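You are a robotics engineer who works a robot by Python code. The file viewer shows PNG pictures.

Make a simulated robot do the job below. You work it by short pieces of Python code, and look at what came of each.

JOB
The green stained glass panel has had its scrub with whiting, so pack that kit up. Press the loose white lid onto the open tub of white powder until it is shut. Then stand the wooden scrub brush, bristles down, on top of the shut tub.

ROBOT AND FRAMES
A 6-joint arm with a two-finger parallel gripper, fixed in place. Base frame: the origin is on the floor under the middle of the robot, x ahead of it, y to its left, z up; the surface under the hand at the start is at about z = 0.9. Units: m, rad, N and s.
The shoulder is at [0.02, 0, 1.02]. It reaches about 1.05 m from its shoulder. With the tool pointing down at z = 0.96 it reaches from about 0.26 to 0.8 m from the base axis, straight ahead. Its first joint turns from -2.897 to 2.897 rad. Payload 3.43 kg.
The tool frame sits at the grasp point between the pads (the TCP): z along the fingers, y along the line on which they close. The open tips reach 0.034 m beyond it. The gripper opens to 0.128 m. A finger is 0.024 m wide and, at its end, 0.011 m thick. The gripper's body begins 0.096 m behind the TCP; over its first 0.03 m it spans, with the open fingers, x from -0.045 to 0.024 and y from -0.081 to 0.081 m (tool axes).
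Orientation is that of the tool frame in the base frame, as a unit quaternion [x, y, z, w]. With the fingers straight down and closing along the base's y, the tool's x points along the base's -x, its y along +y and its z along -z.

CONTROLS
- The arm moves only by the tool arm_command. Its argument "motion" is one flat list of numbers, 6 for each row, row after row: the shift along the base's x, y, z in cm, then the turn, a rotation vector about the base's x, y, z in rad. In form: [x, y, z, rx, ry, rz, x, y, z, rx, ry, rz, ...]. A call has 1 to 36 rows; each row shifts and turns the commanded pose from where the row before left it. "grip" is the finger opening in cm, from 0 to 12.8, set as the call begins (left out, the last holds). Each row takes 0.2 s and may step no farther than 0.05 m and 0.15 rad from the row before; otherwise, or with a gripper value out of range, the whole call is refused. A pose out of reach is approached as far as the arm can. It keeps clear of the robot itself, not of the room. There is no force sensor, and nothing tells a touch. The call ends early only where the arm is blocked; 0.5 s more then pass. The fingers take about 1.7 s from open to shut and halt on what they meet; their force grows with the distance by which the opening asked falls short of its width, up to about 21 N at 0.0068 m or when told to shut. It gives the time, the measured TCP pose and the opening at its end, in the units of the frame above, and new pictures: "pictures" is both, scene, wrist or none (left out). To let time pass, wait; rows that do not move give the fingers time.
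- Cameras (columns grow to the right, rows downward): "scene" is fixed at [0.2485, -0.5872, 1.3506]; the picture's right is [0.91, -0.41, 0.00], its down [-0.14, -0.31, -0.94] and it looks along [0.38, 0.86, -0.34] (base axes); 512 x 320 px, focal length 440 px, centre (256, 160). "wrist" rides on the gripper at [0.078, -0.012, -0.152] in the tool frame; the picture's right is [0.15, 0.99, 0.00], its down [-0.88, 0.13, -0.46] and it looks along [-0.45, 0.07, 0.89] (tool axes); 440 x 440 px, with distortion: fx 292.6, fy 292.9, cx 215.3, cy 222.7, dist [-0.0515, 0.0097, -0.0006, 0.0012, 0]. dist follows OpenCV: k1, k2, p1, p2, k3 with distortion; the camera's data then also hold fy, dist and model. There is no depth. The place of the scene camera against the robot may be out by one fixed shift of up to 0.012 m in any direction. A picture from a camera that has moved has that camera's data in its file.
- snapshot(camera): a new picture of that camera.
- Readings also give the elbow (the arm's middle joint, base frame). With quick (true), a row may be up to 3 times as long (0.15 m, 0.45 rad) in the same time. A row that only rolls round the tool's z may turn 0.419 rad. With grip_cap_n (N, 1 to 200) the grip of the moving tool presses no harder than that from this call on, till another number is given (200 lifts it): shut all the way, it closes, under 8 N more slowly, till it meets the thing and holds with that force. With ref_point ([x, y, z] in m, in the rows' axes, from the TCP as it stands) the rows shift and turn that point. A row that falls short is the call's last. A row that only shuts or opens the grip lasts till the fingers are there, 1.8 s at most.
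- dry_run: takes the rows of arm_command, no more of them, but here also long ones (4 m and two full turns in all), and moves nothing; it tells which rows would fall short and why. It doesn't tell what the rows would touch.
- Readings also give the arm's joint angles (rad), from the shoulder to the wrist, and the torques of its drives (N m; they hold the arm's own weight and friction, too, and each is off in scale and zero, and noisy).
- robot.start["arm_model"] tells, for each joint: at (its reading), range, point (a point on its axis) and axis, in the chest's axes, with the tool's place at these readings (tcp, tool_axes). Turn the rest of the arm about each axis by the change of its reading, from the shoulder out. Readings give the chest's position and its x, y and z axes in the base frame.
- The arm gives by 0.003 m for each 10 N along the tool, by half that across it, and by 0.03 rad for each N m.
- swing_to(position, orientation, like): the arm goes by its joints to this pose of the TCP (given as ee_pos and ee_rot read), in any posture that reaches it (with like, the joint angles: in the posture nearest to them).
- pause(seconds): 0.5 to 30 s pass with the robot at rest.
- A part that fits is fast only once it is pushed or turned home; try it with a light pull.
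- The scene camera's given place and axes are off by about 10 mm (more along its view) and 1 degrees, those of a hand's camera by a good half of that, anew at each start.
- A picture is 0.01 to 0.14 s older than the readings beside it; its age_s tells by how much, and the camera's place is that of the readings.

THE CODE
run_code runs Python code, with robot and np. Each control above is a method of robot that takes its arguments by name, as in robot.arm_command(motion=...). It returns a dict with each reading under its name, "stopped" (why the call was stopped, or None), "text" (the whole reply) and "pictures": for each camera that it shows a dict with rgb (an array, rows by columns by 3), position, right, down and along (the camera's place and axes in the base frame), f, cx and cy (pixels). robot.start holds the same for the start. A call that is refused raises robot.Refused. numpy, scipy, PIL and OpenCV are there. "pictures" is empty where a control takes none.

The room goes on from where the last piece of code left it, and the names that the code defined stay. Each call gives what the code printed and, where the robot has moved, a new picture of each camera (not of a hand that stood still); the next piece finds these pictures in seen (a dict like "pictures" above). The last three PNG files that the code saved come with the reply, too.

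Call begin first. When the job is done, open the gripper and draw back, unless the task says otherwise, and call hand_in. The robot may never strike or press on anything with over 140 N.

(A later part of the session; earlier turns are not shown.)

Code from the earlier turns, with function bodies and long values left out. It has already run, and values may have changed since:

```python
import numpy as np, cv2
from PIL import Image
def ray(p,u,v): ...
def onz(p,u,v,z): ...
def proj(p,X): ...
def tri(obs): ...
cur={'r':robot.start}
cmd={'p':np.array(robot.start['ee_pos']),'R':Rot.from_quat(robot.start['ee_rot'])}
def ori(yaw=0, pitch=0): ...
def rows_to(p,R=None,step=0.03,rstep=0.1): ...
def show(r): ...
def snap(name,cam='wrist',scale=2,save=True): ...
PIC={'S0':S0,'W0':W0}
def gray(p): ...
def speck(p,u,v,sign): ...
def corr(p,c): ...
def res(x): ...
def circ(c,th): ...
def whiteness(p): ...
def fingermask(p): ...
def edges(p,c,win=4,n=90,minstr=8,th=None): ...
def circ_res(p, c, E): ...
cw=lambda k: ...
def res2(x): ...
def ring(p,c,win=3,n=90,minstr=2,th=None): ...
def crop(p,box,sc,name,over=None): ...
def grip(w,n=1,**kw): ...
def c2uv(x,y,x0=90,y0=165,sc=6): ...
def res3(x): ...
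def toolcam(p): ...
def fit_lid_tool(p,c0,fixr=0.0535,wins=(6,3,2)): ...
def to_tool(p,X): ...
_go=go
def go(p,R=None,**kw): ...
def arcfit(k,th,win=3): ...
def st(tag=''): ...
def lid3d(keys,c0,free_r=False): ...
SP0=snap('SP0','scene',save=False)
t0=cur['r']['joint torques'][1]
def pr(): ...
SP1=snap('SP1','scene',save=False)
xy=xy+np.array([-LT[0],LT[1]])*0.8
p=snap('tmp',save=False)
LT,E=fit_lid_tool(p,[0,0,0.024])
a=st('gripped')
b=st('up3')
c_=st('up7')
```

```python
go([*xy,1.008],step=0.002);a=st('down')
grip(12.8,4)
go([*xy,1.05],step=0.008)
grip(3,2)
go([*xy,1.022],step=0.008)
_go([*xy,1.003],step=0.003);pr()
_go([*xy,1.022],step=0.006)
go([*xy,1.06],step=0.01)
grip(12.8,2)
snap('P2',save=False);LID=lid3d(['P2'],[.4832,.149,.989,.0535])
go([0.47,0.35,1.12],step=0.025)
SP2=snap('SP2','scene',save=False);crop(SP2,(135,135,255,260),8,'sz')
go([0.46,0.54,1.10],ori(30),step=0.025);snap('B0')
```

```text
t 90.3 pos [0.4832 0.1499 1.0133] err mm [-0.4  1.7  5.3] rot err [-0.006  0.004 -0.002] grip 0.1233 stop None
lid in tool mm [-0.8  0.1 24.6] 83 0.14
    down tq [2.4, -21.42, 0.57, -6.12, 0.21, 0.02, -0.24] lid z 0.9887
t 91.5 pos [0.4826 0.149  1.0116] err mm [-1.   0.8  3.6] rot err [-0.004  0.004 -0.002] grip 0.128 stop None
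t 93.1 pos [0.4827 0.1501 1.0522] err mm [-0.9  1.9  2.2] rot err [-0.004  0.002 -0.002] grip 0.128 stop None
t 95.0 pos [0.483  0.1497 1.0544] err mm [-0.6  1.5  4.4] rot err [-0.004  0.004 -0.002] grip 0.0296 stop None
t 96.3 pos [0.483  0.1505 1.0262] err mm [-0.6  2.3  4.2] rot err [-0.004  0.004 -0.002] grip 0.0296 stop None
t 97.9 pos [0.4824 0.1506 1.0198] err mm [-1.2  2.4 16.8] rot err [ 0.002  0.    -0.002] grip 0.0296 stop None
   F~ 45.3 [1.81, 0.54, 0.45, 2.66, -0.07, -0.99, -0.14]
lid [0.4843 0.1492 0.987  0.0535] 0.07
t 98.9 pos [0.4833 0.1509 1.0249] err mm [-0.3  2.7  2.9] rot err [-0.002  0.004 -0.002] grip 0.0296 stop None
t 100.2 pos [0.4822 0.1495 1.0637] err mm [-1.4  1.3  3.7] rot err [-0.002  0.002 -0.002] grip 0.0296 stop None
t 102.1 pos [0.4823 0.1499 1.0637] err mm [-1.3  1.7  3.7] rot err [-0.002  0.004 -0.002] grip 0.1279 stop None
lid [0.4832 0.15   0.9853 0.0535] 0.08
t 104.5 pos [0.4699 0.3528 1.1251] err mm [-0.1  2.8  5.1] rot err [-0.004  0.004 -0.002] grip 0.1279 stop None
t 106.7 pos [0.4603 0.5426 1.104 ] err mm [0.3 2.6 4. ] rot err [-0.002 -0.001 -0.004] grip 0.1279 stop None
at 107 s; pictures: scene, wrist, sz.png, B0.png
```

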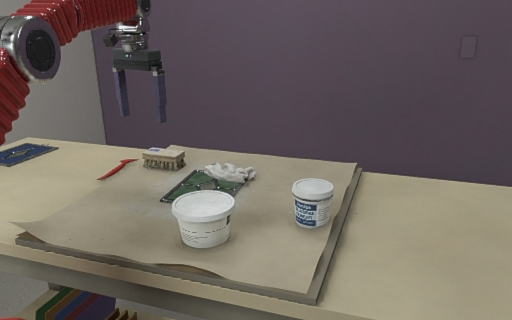

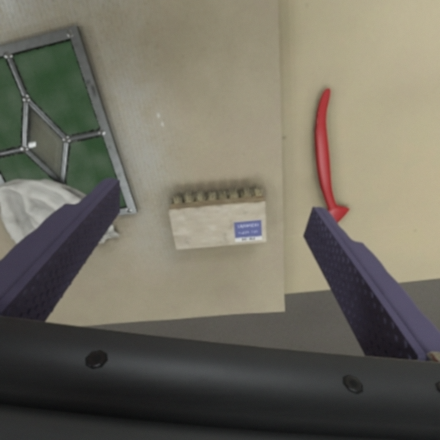

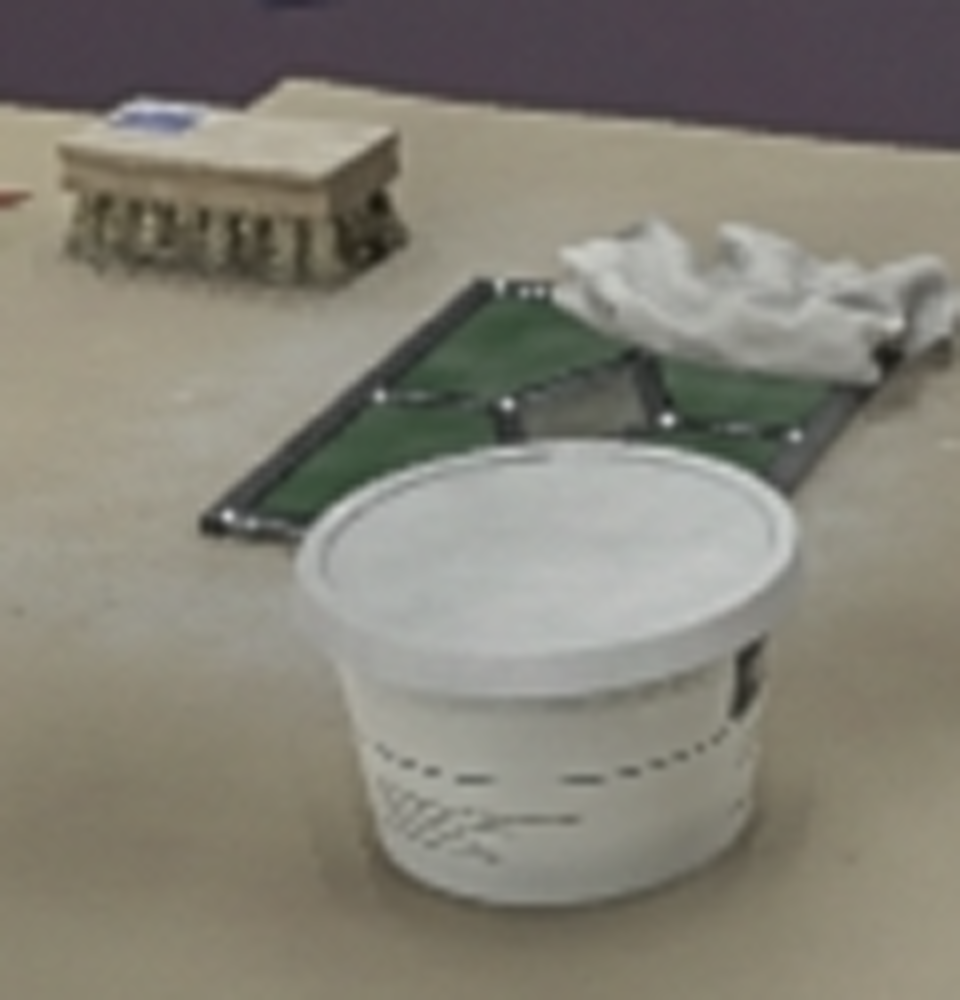

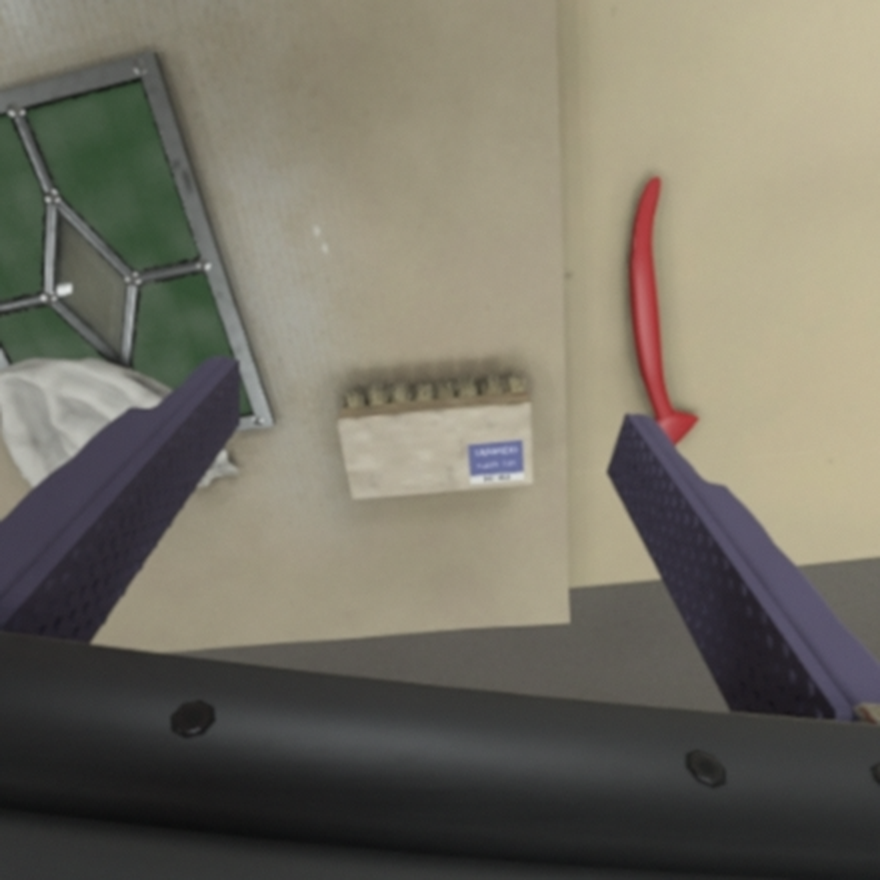

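```python
go([0.48,0.59,1.06],ori(-48),step=0.02);snap('B1',save=False)
print(cur['r']['joint angles'])
crop(PIC['B0'],(155,170,285,265),8,'b0');crop(PIC['B1'],(110,80,330,300),5,'b1');
```

```text
t 110.1 pos [0.4772 0.5902 1.064 ] err mm [-2.8  0.2  4. ] rot err [ 0.  0. -0.] grip 0.1279 stop None
[-0.913, 1.077, 0.0, 0.232, 0.0, 1.833, 1.751]
at 110 s; pictures: scene, wrist, b0.png, b1.png
```

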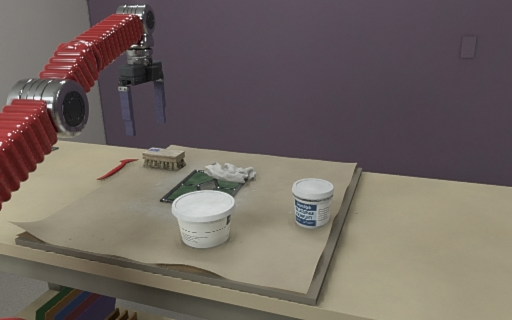

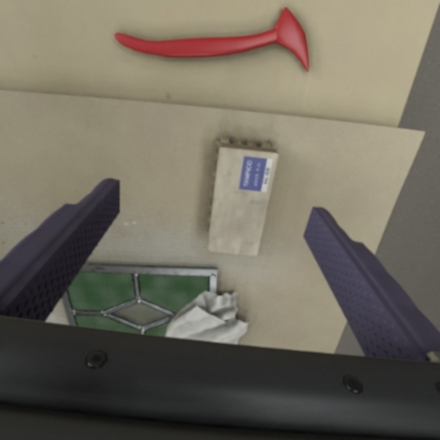

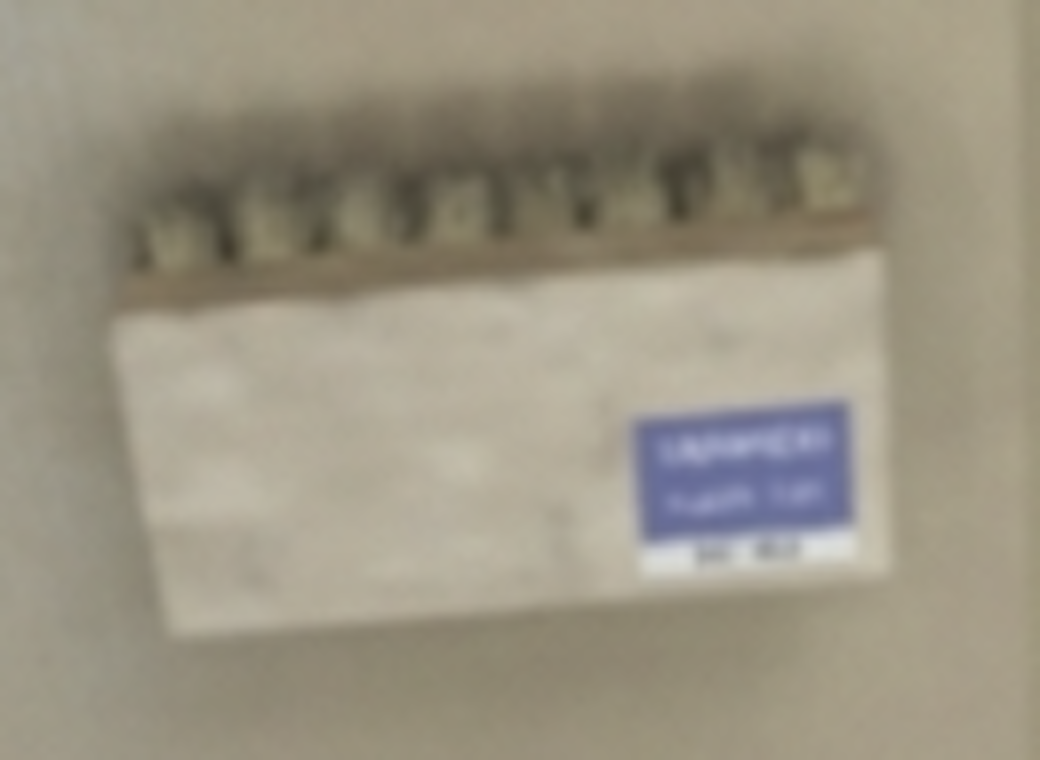

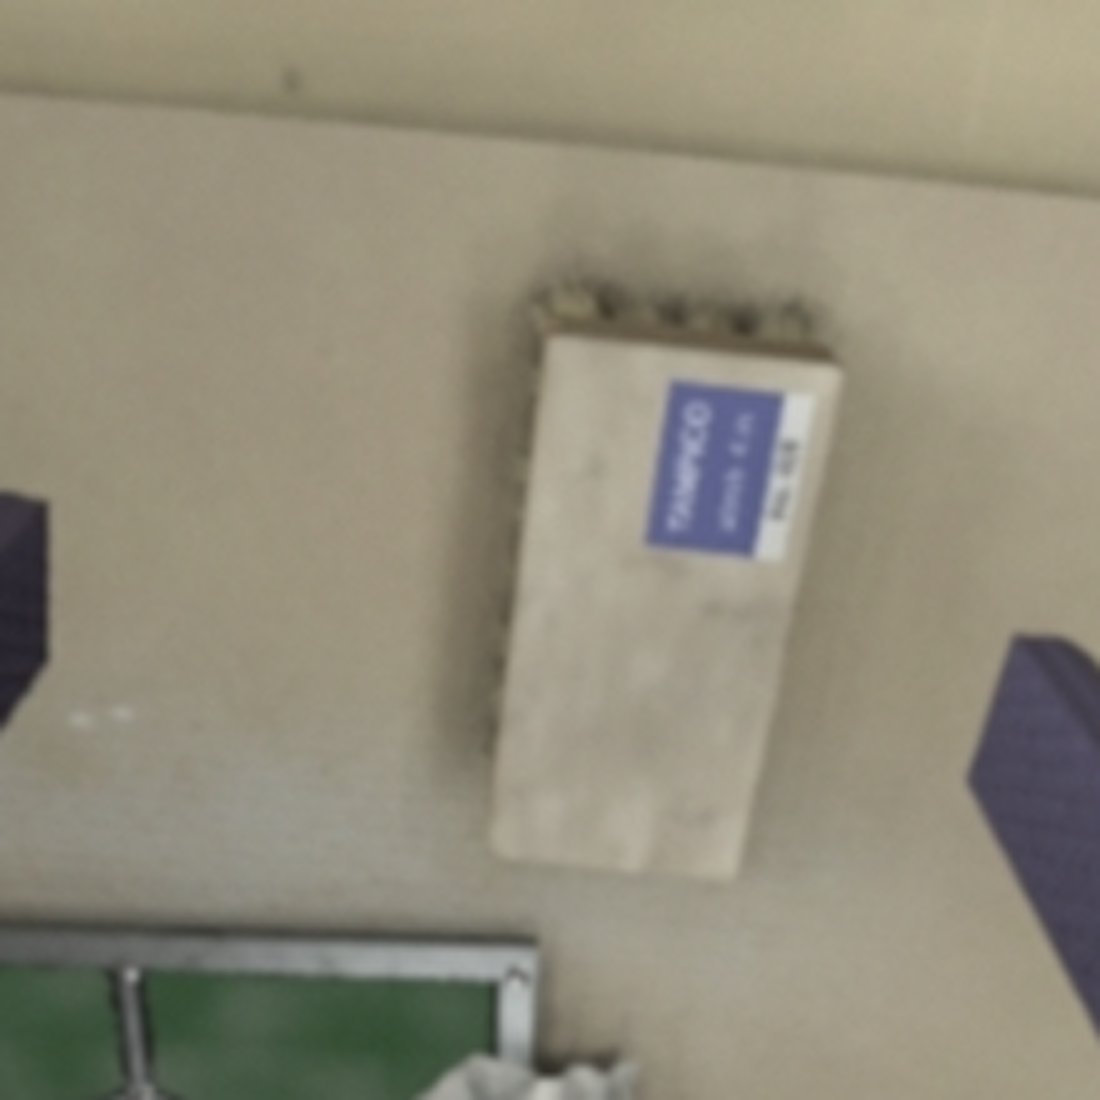

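```python
b0=[(110,318),(884,250),(893,574),(170,638)];b1=[(491,858),(548,335),(843,366),(739,880)]
C=[]
for a,b in zip(b0,b1):
    X,e=tri([(cw('B0'),*c2uv(*a,155,170,8)),(cw('B1'),*c2uv(*b,110,80,5))]);print(X,e);C.append(X)
C=np.array(C);BC=C.mean(0);L=(C[0]-C[1]+C[3]-C[2])/2;Wd=(C[3]-C[0]+C[2]-C[1])/2
byaw=np.degrees(np.arctan2(L[1],L[0]));print(BC,np.linalg.norm(L),np.linalg.norm(Wd),byaw,np.hypot(*BC[:2]))
print(tri([(cw('B0'),317/2,231/2),(cw('B1'),*c2uv(80,718,110,80,5))]))
rows,_,_=rows_to([BC[0],BC[1],1.0],ori(byaw));r2=rows+[[0,0,-2,0,0,0]]*2
print(robot.dry_run(motion=[float(x) for r in r2 for x in r])['text'])
```

```text
[0.5348 0.5322 0.9539] [array([-0.6,  1. ]), array([-0.7, -1. ])]
[0.4591 0.6101 0.9551] [array([-0.3,  0.4]), array([-0.4, -0.5])]
[0.4968 0.6468 0.9541] [array([-0.3,  0.3]), array([-0.3, -0.5])]
[0.5727 0.5689 0.9542] [array([-0.4,  0.6]), array([-0.5, -0.7])]
[0.5159 0.5895 0.9543] 0.10867361245789293 0.05269176311472547 -45.751152792262076 0.7833426744290289
(array([0.4656, 0.4653, 0.912 ]), [array([-0.3,  0.4]), array([-0.3, -0.4])])
would fall short: row 2 (row 2: the arm is stretched; short by 0.023 m and 0.017 rad; another posture of the arm reaches the last pose)
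at 110 s; pictures: scene, wrist
```

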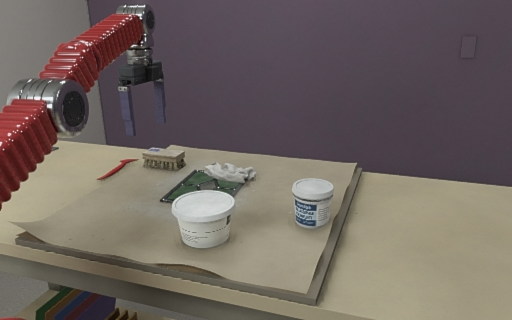

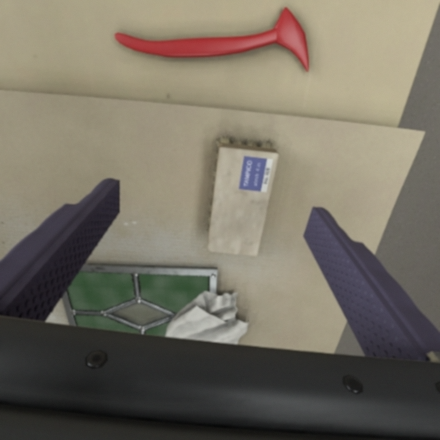

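```python
def dry(pts,R,step=0.01):
    sv=dict(cmd);rows=[]
    for p in pts:
        r,pp,RR=rows_to(p,R,step);rows+=r;cmd['p']=pp;cmd['R']=RR
    cmd.update(sv)
    t=robot.dry_run(motion=[float(x) for r in rows for x in r])['text'];print(len(rows),t);return 'every row is in reach' in t
u=BC[:2]/np.linalg.norm(BC[:2]);RB=ori(byaw)
g=BC[:2]-[0,0.0015]
pts=[[*(g-0.025*u),1.02],[*(g-0.012*u),1.0],[*g,0.985],[*g,0.967]]
if dry(pts,RB):
    for p_ in pts[:3]: go(p_,RB,step=0.01)
    p=snap('B2');print(cur['r']['joint angles'])
    q=cw('B2');crop(q,(110,80,330,320),4,'ov',[(proj(q,C),(255,0,0))]);print(to_tool(p,BC))
```

```text
12 every row is in reach
t 111.5 pos [0.4987 0.5718 1.0254] err mm [-0.7  2.6  5.4] rot err [0.003 0.001 0.002] grip 0.1279 stop None
t 112.4 pos [0.5085 0.5797 1.0043] err mm [0.5 0.7 4.3] rot err [0.003 0.001 0.002] grip 0.1279 stop None
t 113.3 pos [0.5167 0.5902 0.9897] err mm [0.8 2.2 4.7] rot err [0.003 0.001 0.002] grip 0.1279 stop None
[-0.871, 1.101, 0.0, 0.377, 0.003, 1.662, 1.667]
[ 0.     -0.0011  0.0354]
at 113 s; pictures: scene, wrist, B2.png, ov.png
```

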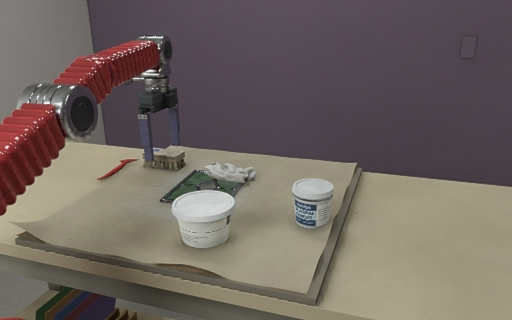

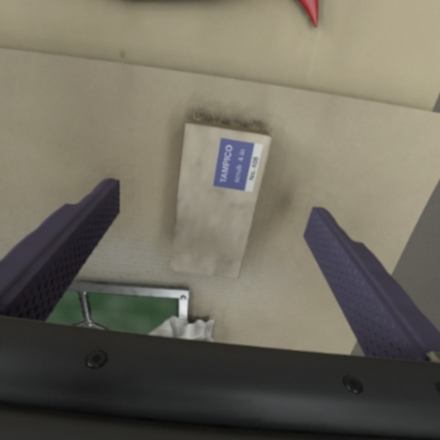

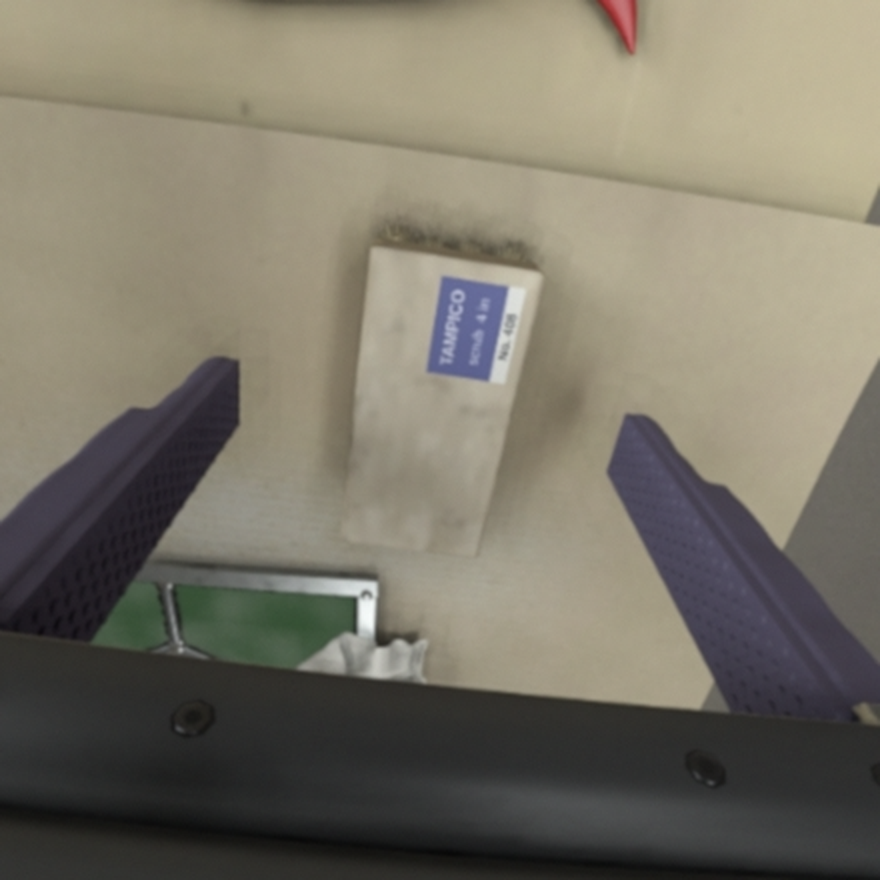

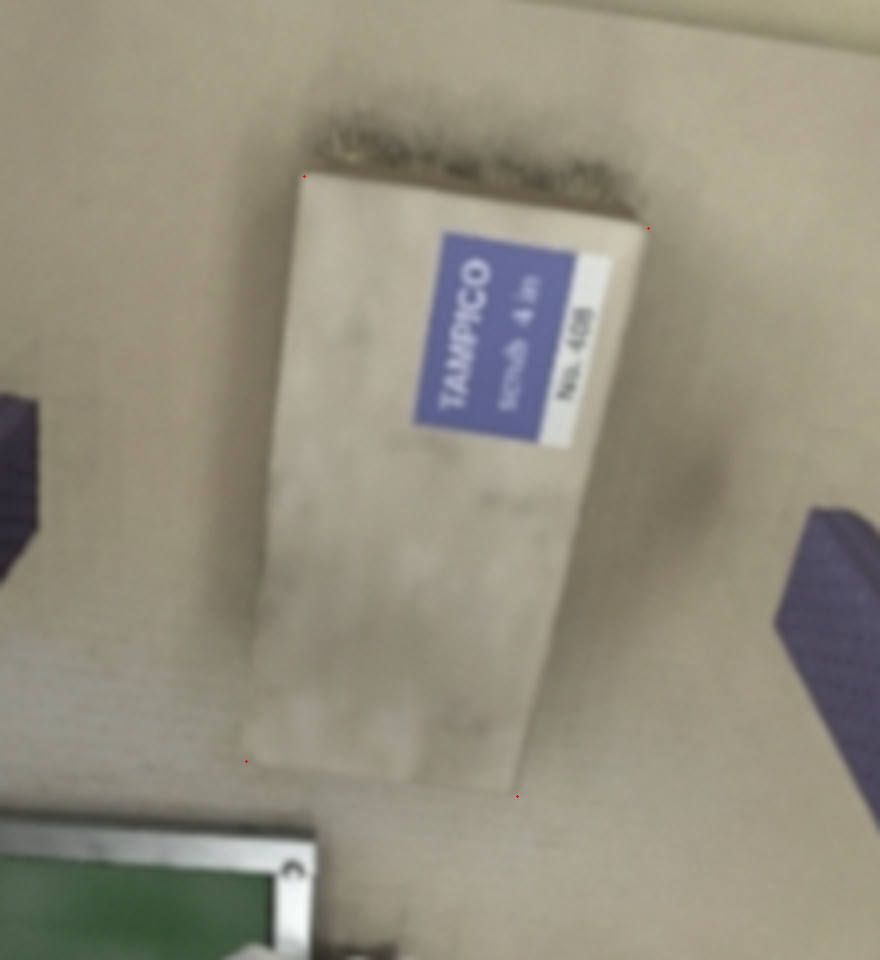

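```python
g=g-0.001*u
go([*g,0.966],step=0.006)
grip(4.0,3);ZG=cur['r']['ee_pos'][2]
p=snap('B3',save=False);print(to_tool(p,BC))
pts=[[*g,0.982],[*(g-0.03*u),1.01],[*(g-0.08*u),1.07]]
if 0.045<cur['r']['grip_width']<0.06 and dry(pts,RB):
    go(pts[0],step=0.006)
    for p_ in pts[1:]: go(p_,step=0.015)
    p=snap('B4')
    crop(snap('s','scene',save=False),(100,80,220,190),8,'sz')
```

```text
t 114.6 pos [0.5154 0.5884 0.9693] err mm [0.2 1.1 3.3] rot err [0.003 0.001 0.002] grip 0.1279 stop None
t 116.5 pos [0.5153 0.5883 0.9695] err mm [0.1 1.  3.5] rot err [0.001 0.002 0.002] grip 0.0524 stop None
[0.0004 0.0013 0.0152]
15 every row is in reach
t 117.4 pos [0.5141 0.5894 0.9873] err mm [-1.1  2.1  5.3] rot err [0.003 0.003 0.002] grip 0.0529 stop None
t 118.8 pos [0.4957 0.5678 1.0135] err mm [0.3 3.1 3.5] rot err [0.003 0.003 0.002] grip 0.0403 stop None
t 120.4 pos [0.462  0.5285 1.0732] err mm [-0.5  1.5  3.2] rot err [0.003 0.003 0.002] grip 0.0403 stop None
at 120 s; pictures: scene, wrist, B4.png, sz.png
```

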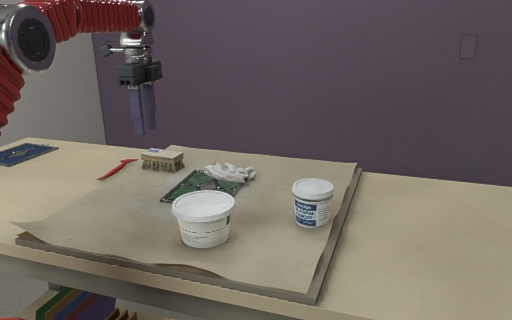

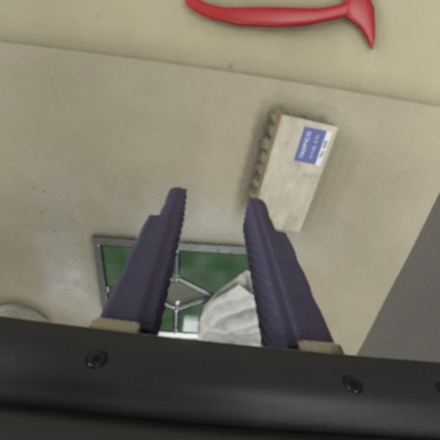

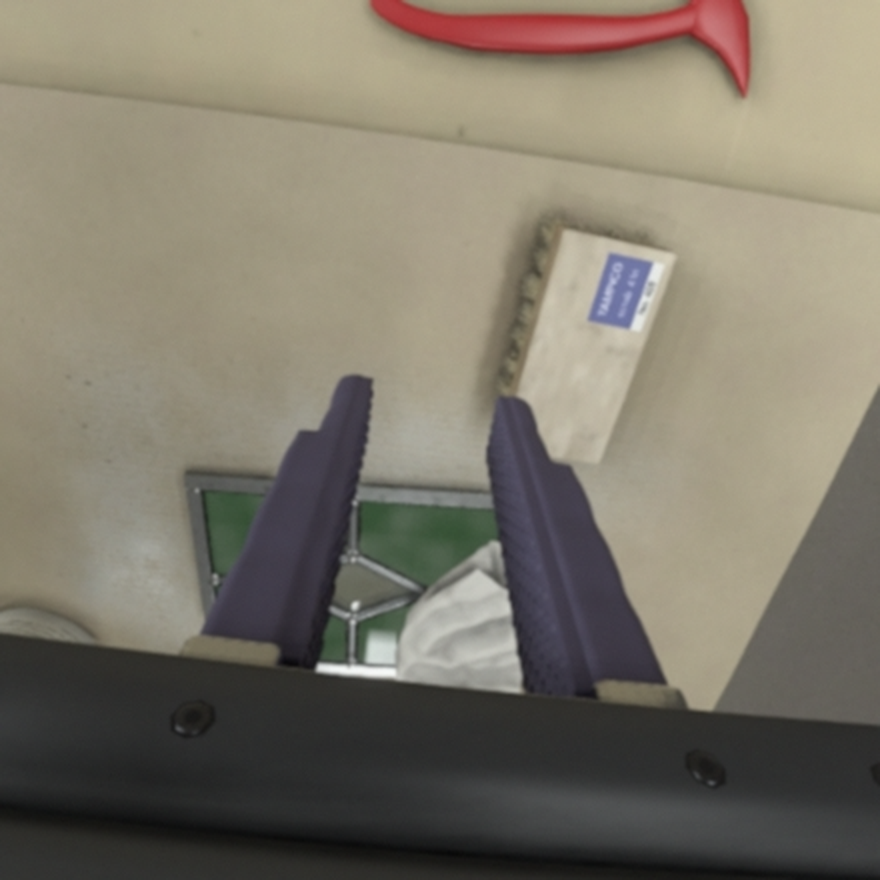

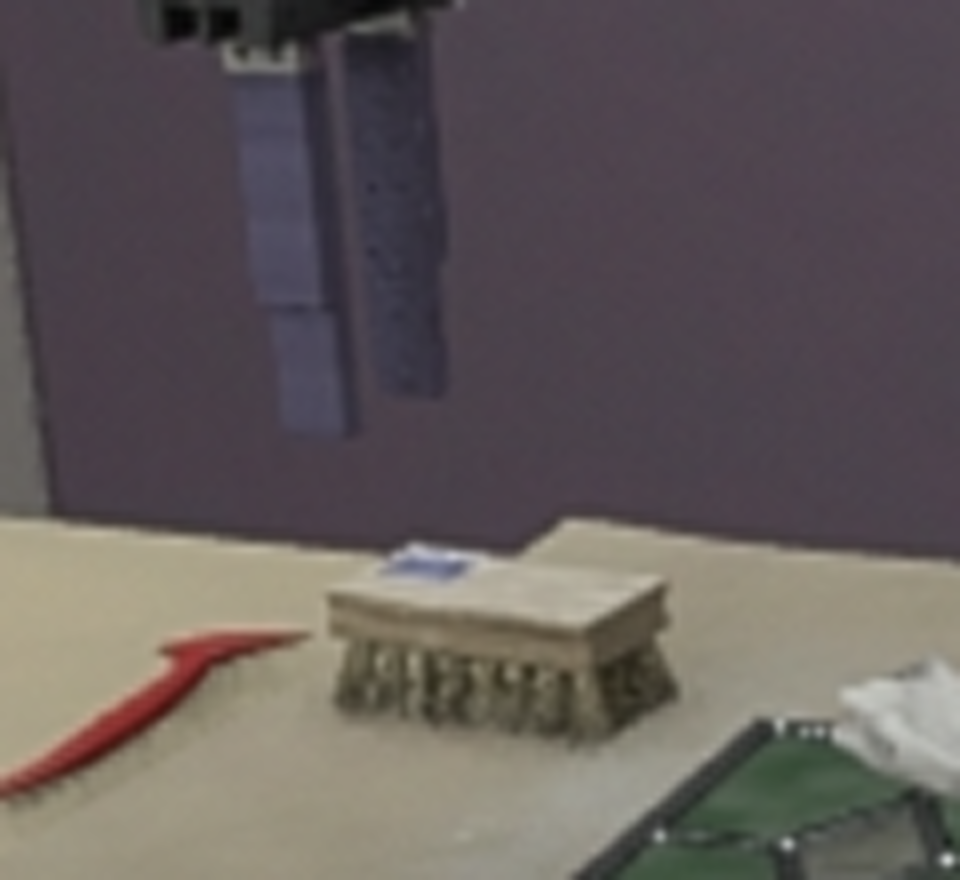

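```python
crop(PIC['B3'],(110,80,330,320),4,'b3')
grip(12.8,2)
pts=[[*(g-0.04*u),1.03],[*(g-0.02*u),1.0]]
for p_ in pts: go(p_,step=0.015)
p=snap('B5',save=False);crop(p,(110,80,330,320),4,'b5');crop(PIC['B4'],(240,95,350,245),6,'b4');
```

```text
t 122.4 pos [0.4615 0.5288 1.0736] err mm [-1.   1.8  3.6] rot err [ 0.    -0.004 -0.001] grip 0.1277 stop None
t 123.7 pos [0.489  0.5574 1.0339] err mm [0.1 0.2 3.9] rot err [ 0.    -0.004 -0.001] grip 0.1277 stop None
t 124.7 pos [0.5021 0.5735 1.003 ] err mm [0.1 1.3 3. ] rot err [ 0.    -0.004 -0.001] grip 0.1277 stop None
at 125 s; pictures: scene, wrist, b3.png, b5.png, b4.png
```

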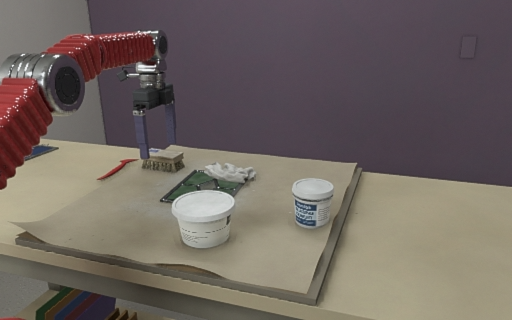

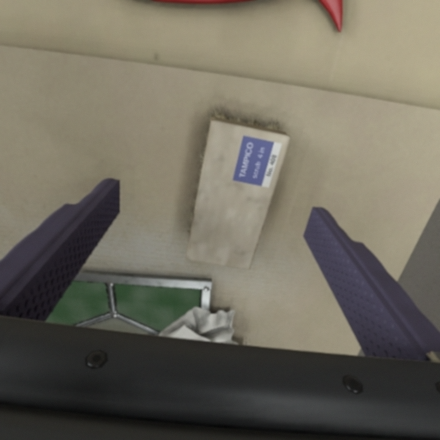

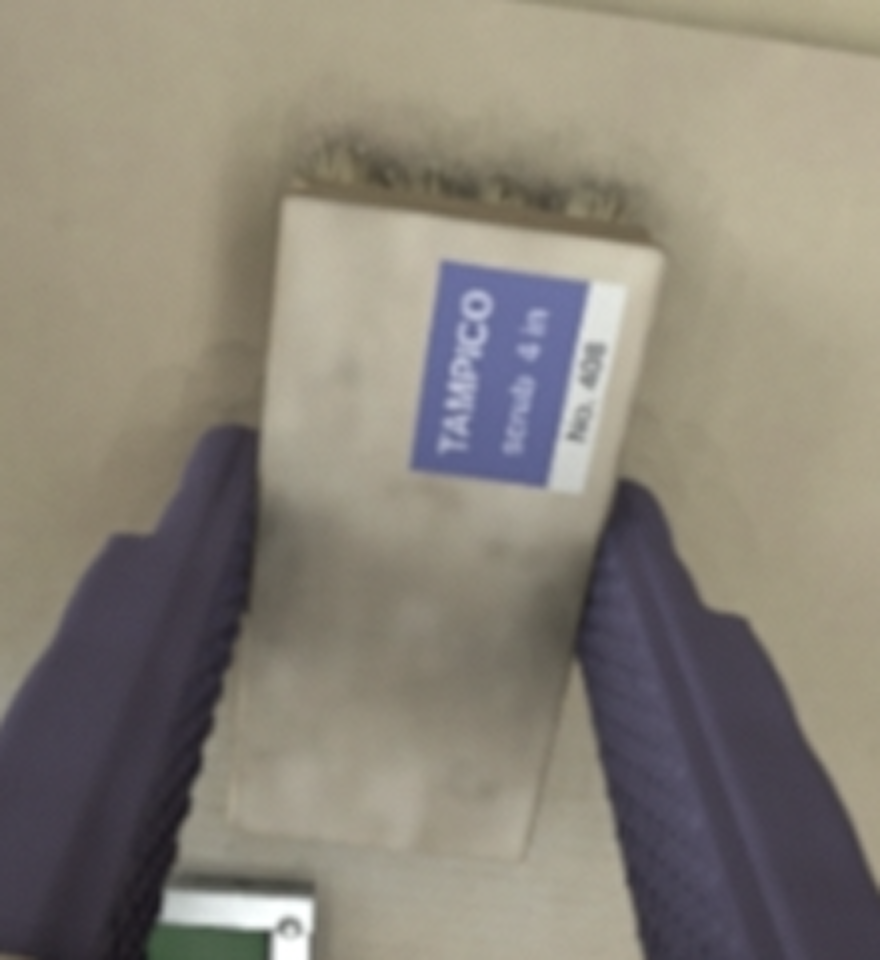

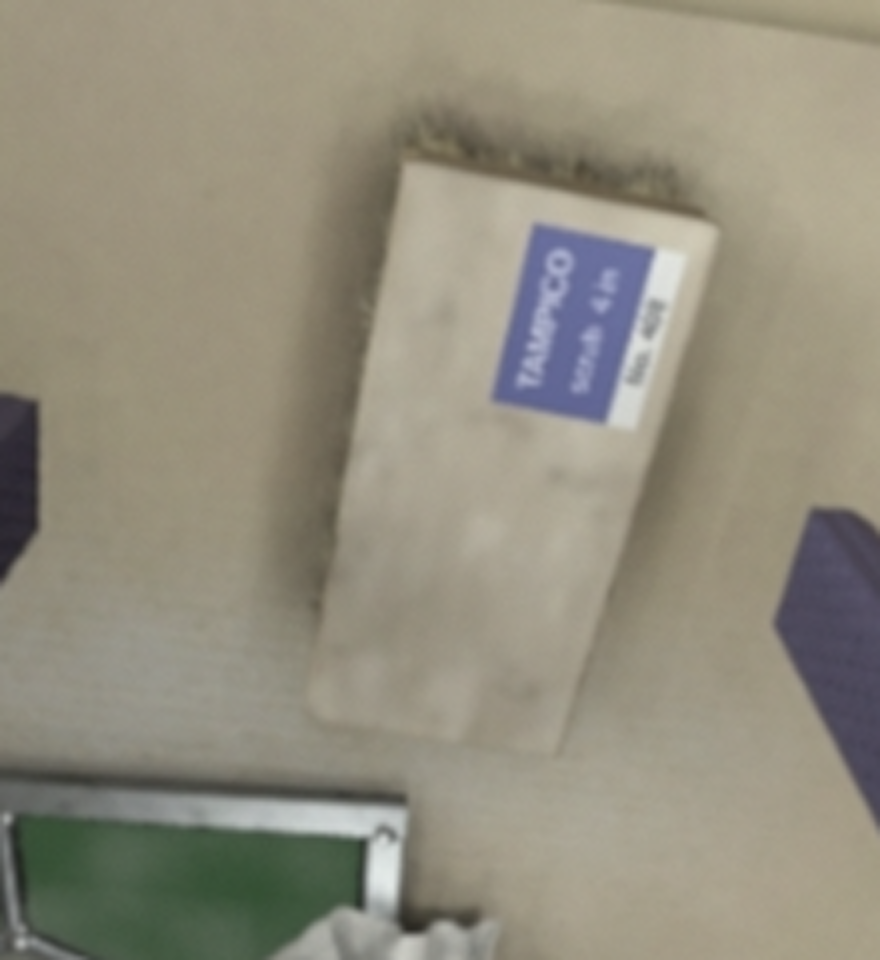

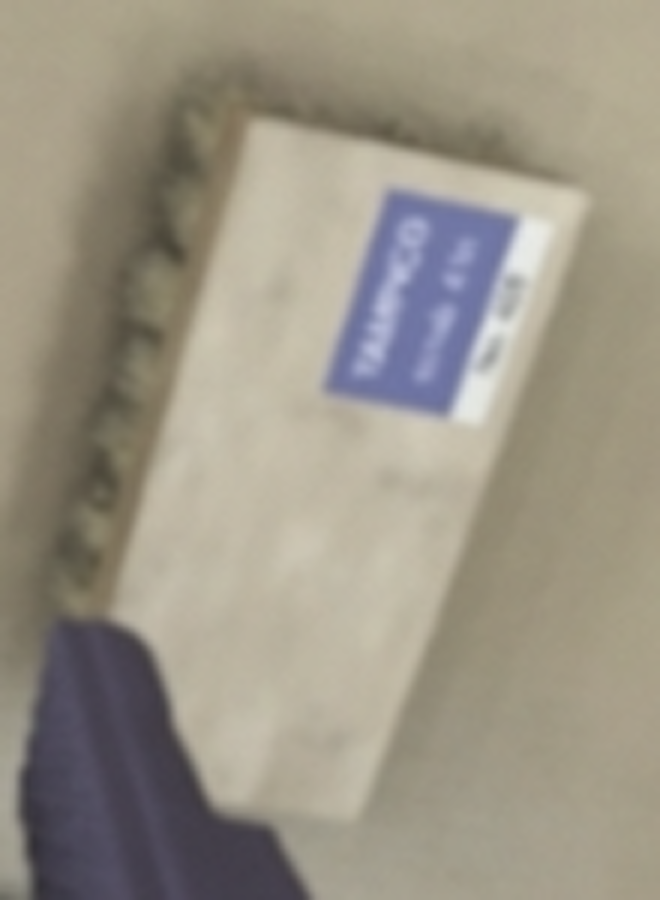

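```python
q=cw('B5');C2=np.array([onz(q,*c2uv(*a,110,80,4),0.9543) for a in [(306,716),(402,161),(720,226),(557,753)]])
BC2=C2.mean(0);L=(C2[0]-C2[1]+C2[3]-C2[2])/2;Wd=(C2[3]-C2[0]+C2[2]-C2[1])/2
byaw=np.degrees(np.arctan2(L[1],L[0]));print(BC2,np.linalg.norm(L),np.linalg.norm(Wd),byaw)
RB=ori(byaw);g=BC2[:2]-[0,0.0015]
go([*g,0.988],RB,step=0.01)
go([*g,0.956],step=0.006)
grip(6.5,1);grip(0,5);ZG=cur['r']['ee_pos'][2];print(cur['r']['joint torques'])
ims=[];sims=[]
def look():
    ims.append(crop(snap('tmp',save=False),(130,100,310,320),2,None));sims.append(crop(snap('s','scene',save=False),(135,115,195,180),6,None));print('   ',cur['r']['joint torques'])
look()
go([*g,0.963],step=0.003);look()
go([*g,0.972],step=0.003);look()
cur['r']=robot.pause(seconds=2);show(cur['r']);look()
Image.fromarray(np.vstack([np.hstack(ims),np.hstack(sims)])).save('seq.png')
```

```text
[0.5097 0.5827 0.9543] 0.10819852221045452 0.05254746681628389 -48.32531655565351
t 125.6 pos [0.5094 0.5834 0.992 ] err mm [-0.3  2.2  4. ] rot err [-0.002  0.001  0.   ] grip 0.1277 stop None
t 127.2 pos [0.5093 0.5832 0.9588] err mm [-0.4  2.   2.8] rot err [-0.002  0.001  0.   ] grip 0.1277 stop None
t 128.5 pos [0.5092 0.5833 0.9593] err mm [-0.5  2.1  3.3] rot err [-0.002  0.001  0.   ] grip 0.0652 stop None
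t 130.3 pos [0.5088 0.5831 0.9589] err mm [-0.9  1.9  2.9] rot err [-0.002  0.001  0.   ] grip 0.0521 stop None
[1.93, -42.94, 0.56, -6.89, -0.05, 0.18, -0.16]
    [1.93, -42.94, 0.56, -6.89, -0.05, 0.18, -0.16]
t 131.4 pos [0.5098 0.5847 0.9668] err mm [0.1 3.5 3.8] rot err [-0.002  0.001  0.   ] grip 0.0521 stop None
    [2.15, -42.47, 0.25, -7.23, 0.02, 0.35, -0.14]
t 132.5 pos [0.5096 0.5836 0.9762] err mm [-0.1  2.4  4.2] rot err [-0.002  0.001  0.   ] grip 0.0521 stop None
    [1.64, -42.77, 0.66, -7.34, 0.01, 0.36, -0.1]
t 134.5 pos [0.5097 0.5837 0.976 ] err mm [0.  2.5 4. ] rot err [-0.002  0.001  0.   ] grip 0.0521 stop None
    [1.69, -43.31, 0.31, -6.74, -0.03, 0.29, -0.14]
at 135 s; pictures: scene, wrist, seq.png
```

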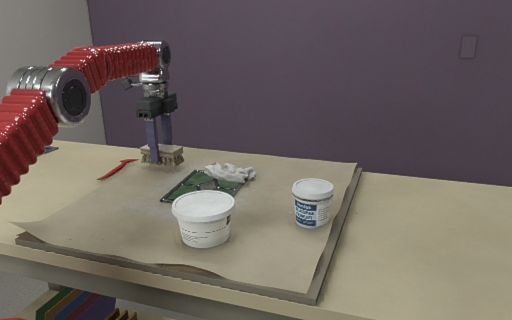

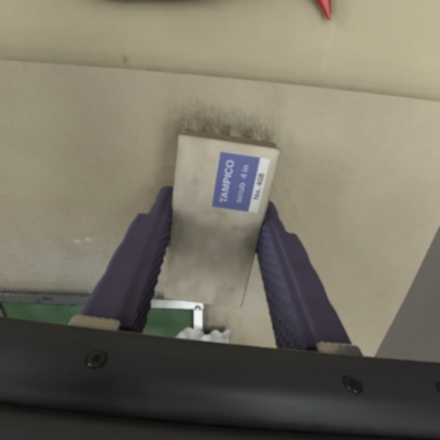

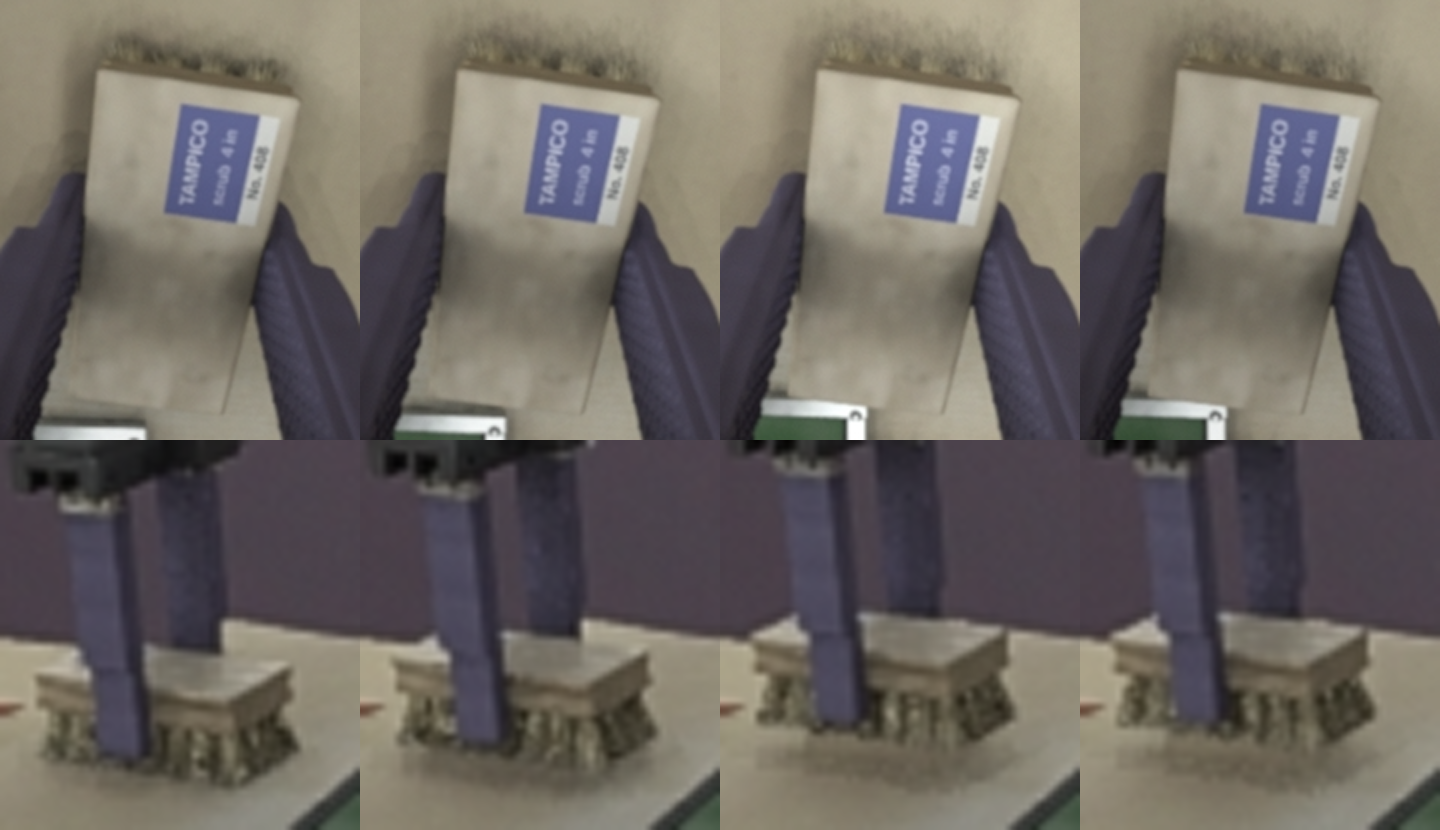

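```python
ims=[]
def chk():
    ims.append(crop(snap('tmp',save=False),(130,100,310,320),2,None))
    assert 0.0515<cur['r']['grip_width']<0.0527
go([0.49,0.565,0.985],step=0.006);chk()
go([0.37,0.46,0.99],step=0.012);chk()
go([0.36,0.28,0.99],step=0.012);chk()
go([0.38,0.26,1.055],step=0.008);chk()
Image.fromarray(np.hstack(ims)).save('seq.png')
```

```text
t 136.0 pos [0.4888 0.5662 0.988 ] err mm [-1.2  1.2  3. ] rot err [-0.002  0.001  0.   ] grip 0.0521 stop None
t 139.1 pos [0.3687 0.4615 0.994 ] err mm [-1.3  1.5  4. ] rot err [-0.002  0.001  0.   ] grip 0.0521 stop None
t 142.8 pos [0.3593 0.2833 0.9946] err mm [-0.7  3.3  4.6] rot err [-0.002  0.001  0.   ] grip 0.0521 stop None
t 145.0 pos [0.3801 0.2636 1.0601] err mm [0.1 3.6 5.1] rot err [-0.002  0.001  0.   ] grip 0.0521 stop None
at 145 s; pictures: scene, wrist, seq.png
```

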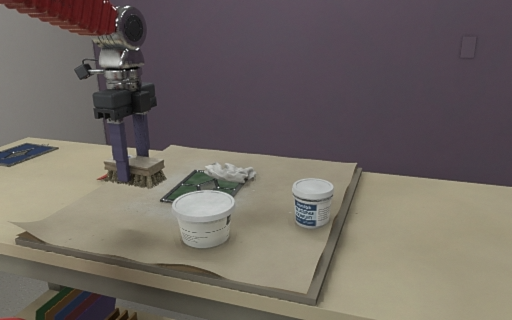

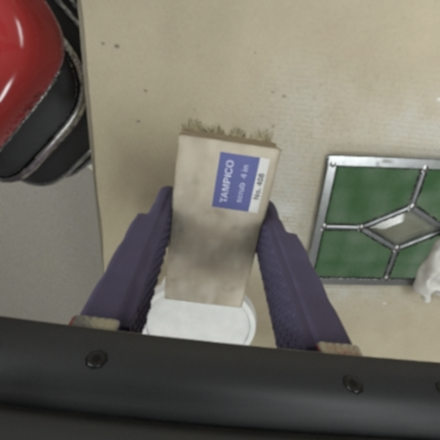

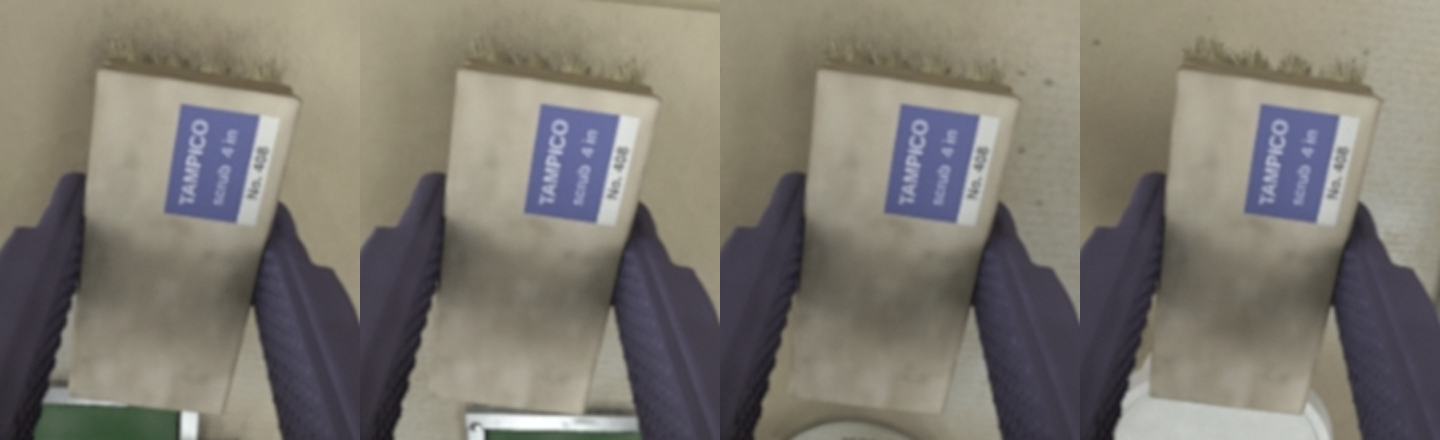

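```python
q=toolcam(PIC['tmp']);Ct=np.array([onz(q,*c2uv(*a,130,100,2),0.0046) for a in [(70,397),(98,69),(300,99),(223,413)]]);print(Ct,Ct.mean(0))
off=RB.apply(Ct.mean(0))[:2];print(off)
xy=np.array([0.4833,0.1497])-off-[0,0.002]
ims=[];sims=[]
def look():
    ims.append(crop(snap('tmp',save=False),(110,90,330,320),2,None)[:, :]);sims.append(cv2.resize(crop(snap('s','scene',save=False),(164,160,244,250),6,None),(440,495)));print('   ',cur['r']['joint torques'])
go([*xy,1.055],step=0.012)
go([*xy,1.040],step=0.004);look()
xy=xy+0.7*(np.array([0.4833,0.1497])-off-np.array(cur['r']['ee_pos'][:2]))
for z in (1.034,1.031):
    go([*xy,z],step=0.002);look()
Image.fromarray(np.vstack([np.hstack(ims),np.hstack(sims)])).save('seq.png')
```

```text
[[-0.0583 -0.0263  0.0046]
 [ 0.0523 -0.0265  0.0046]
 [ 0.0524  0.0268  0.0046]
 [-0.0578  0.027   0.0046]] [-0.0028  0.0002  0.0046]
[ 0.0021 -0.002 ]
t 148.1 pos [0.481  0.1515 1.0591] err mm [-0.2  1.8  4.1] rot err [-0.002  0.001  0.   ] grip 0.0521 stop None
t 149.3 pos [0.4818 0.152  1.0445] err mm [0.6 2.3 4.5] rot err [-0.002  0.001  0.   ] grip 0.0521 stop None
    [1.86, -22.35, 0.46, -6.09, -0.03, 0.2, -0.17]
t 150.3 pos [0.4806 0.1531 1.0386] err mm [-0.2  3.6  4.6] rot err [-0.002  0.001  0.   ] grip 0.0521 stop None
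    [1.61, -22.07, 0.5, -6.51, -0.1, 0.21, -0.1]
t 151.0 pos [0.4793 0.1522 1.0341] err mm [-1.5  2.7  3.1] rot err [-0.002  0.001  0.   ] grip 0.0521 stop None
    [1.99, -21.82, 0.4, -6.58, 0.1, 0.17, -0.13]
at 151 s; pictures: scene, wrist, seq.png
```

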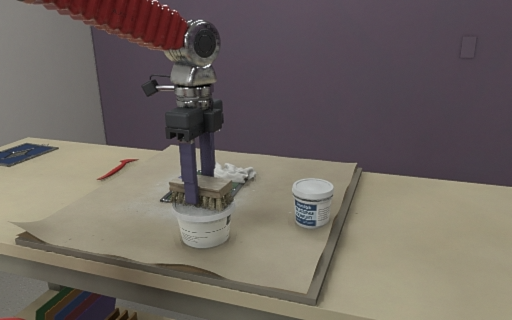

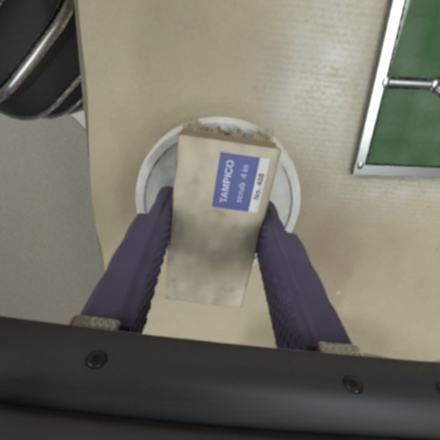

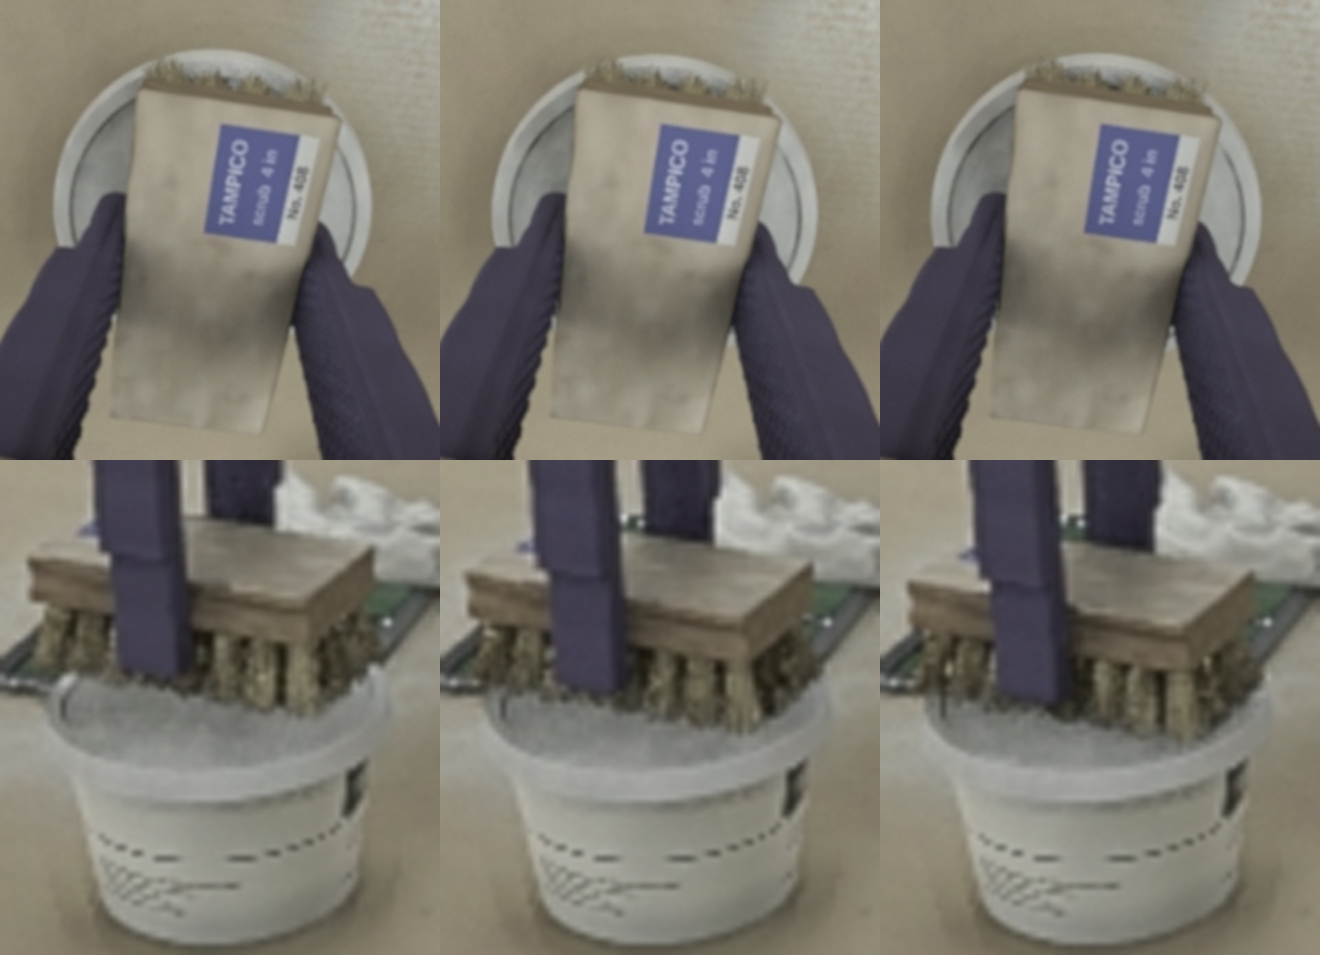

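```python
xy=xy+[0.0008,-0.0004]
for z in (1.029,1.027,1.025):
    r=_go([*xy,z],step=0.002);print(r['joint torques'])
    if r['joint torques'][1]>-20.3 or r['ee_pos'][2]-z>0.0058:break
ims=[];sims=[];look();Image.fromarray(np.hstack([cv2.resize(ims[0],(473,495)),sims[0]])).save('seq.png')
```

```text
t 151.8 pos [0.481  0.1521 1.0341] err mm [-0.6  3.   5.1] rot err [-0.002  0.001  0.   ] grip 0.0521 stop None
[1.94, -20.81, 0.41, -6.96, 0.0, 0.29, -0.21]
t 152.4 pos [0.4814 0.1521 1.0338] err mm [-0.2  3.   6.8] rot err [-0.002  0.001  0.   ] grip 0.0522 stop None
[2.1, -18.24, 0.6, -5.58, 0.02, 0.06, -0.13]
    [2.1, -18.24, 0.6, -5.58, 0.02, 0.06, -0.13]
at 152 s; pictures: scene, wrist, seq.png
```

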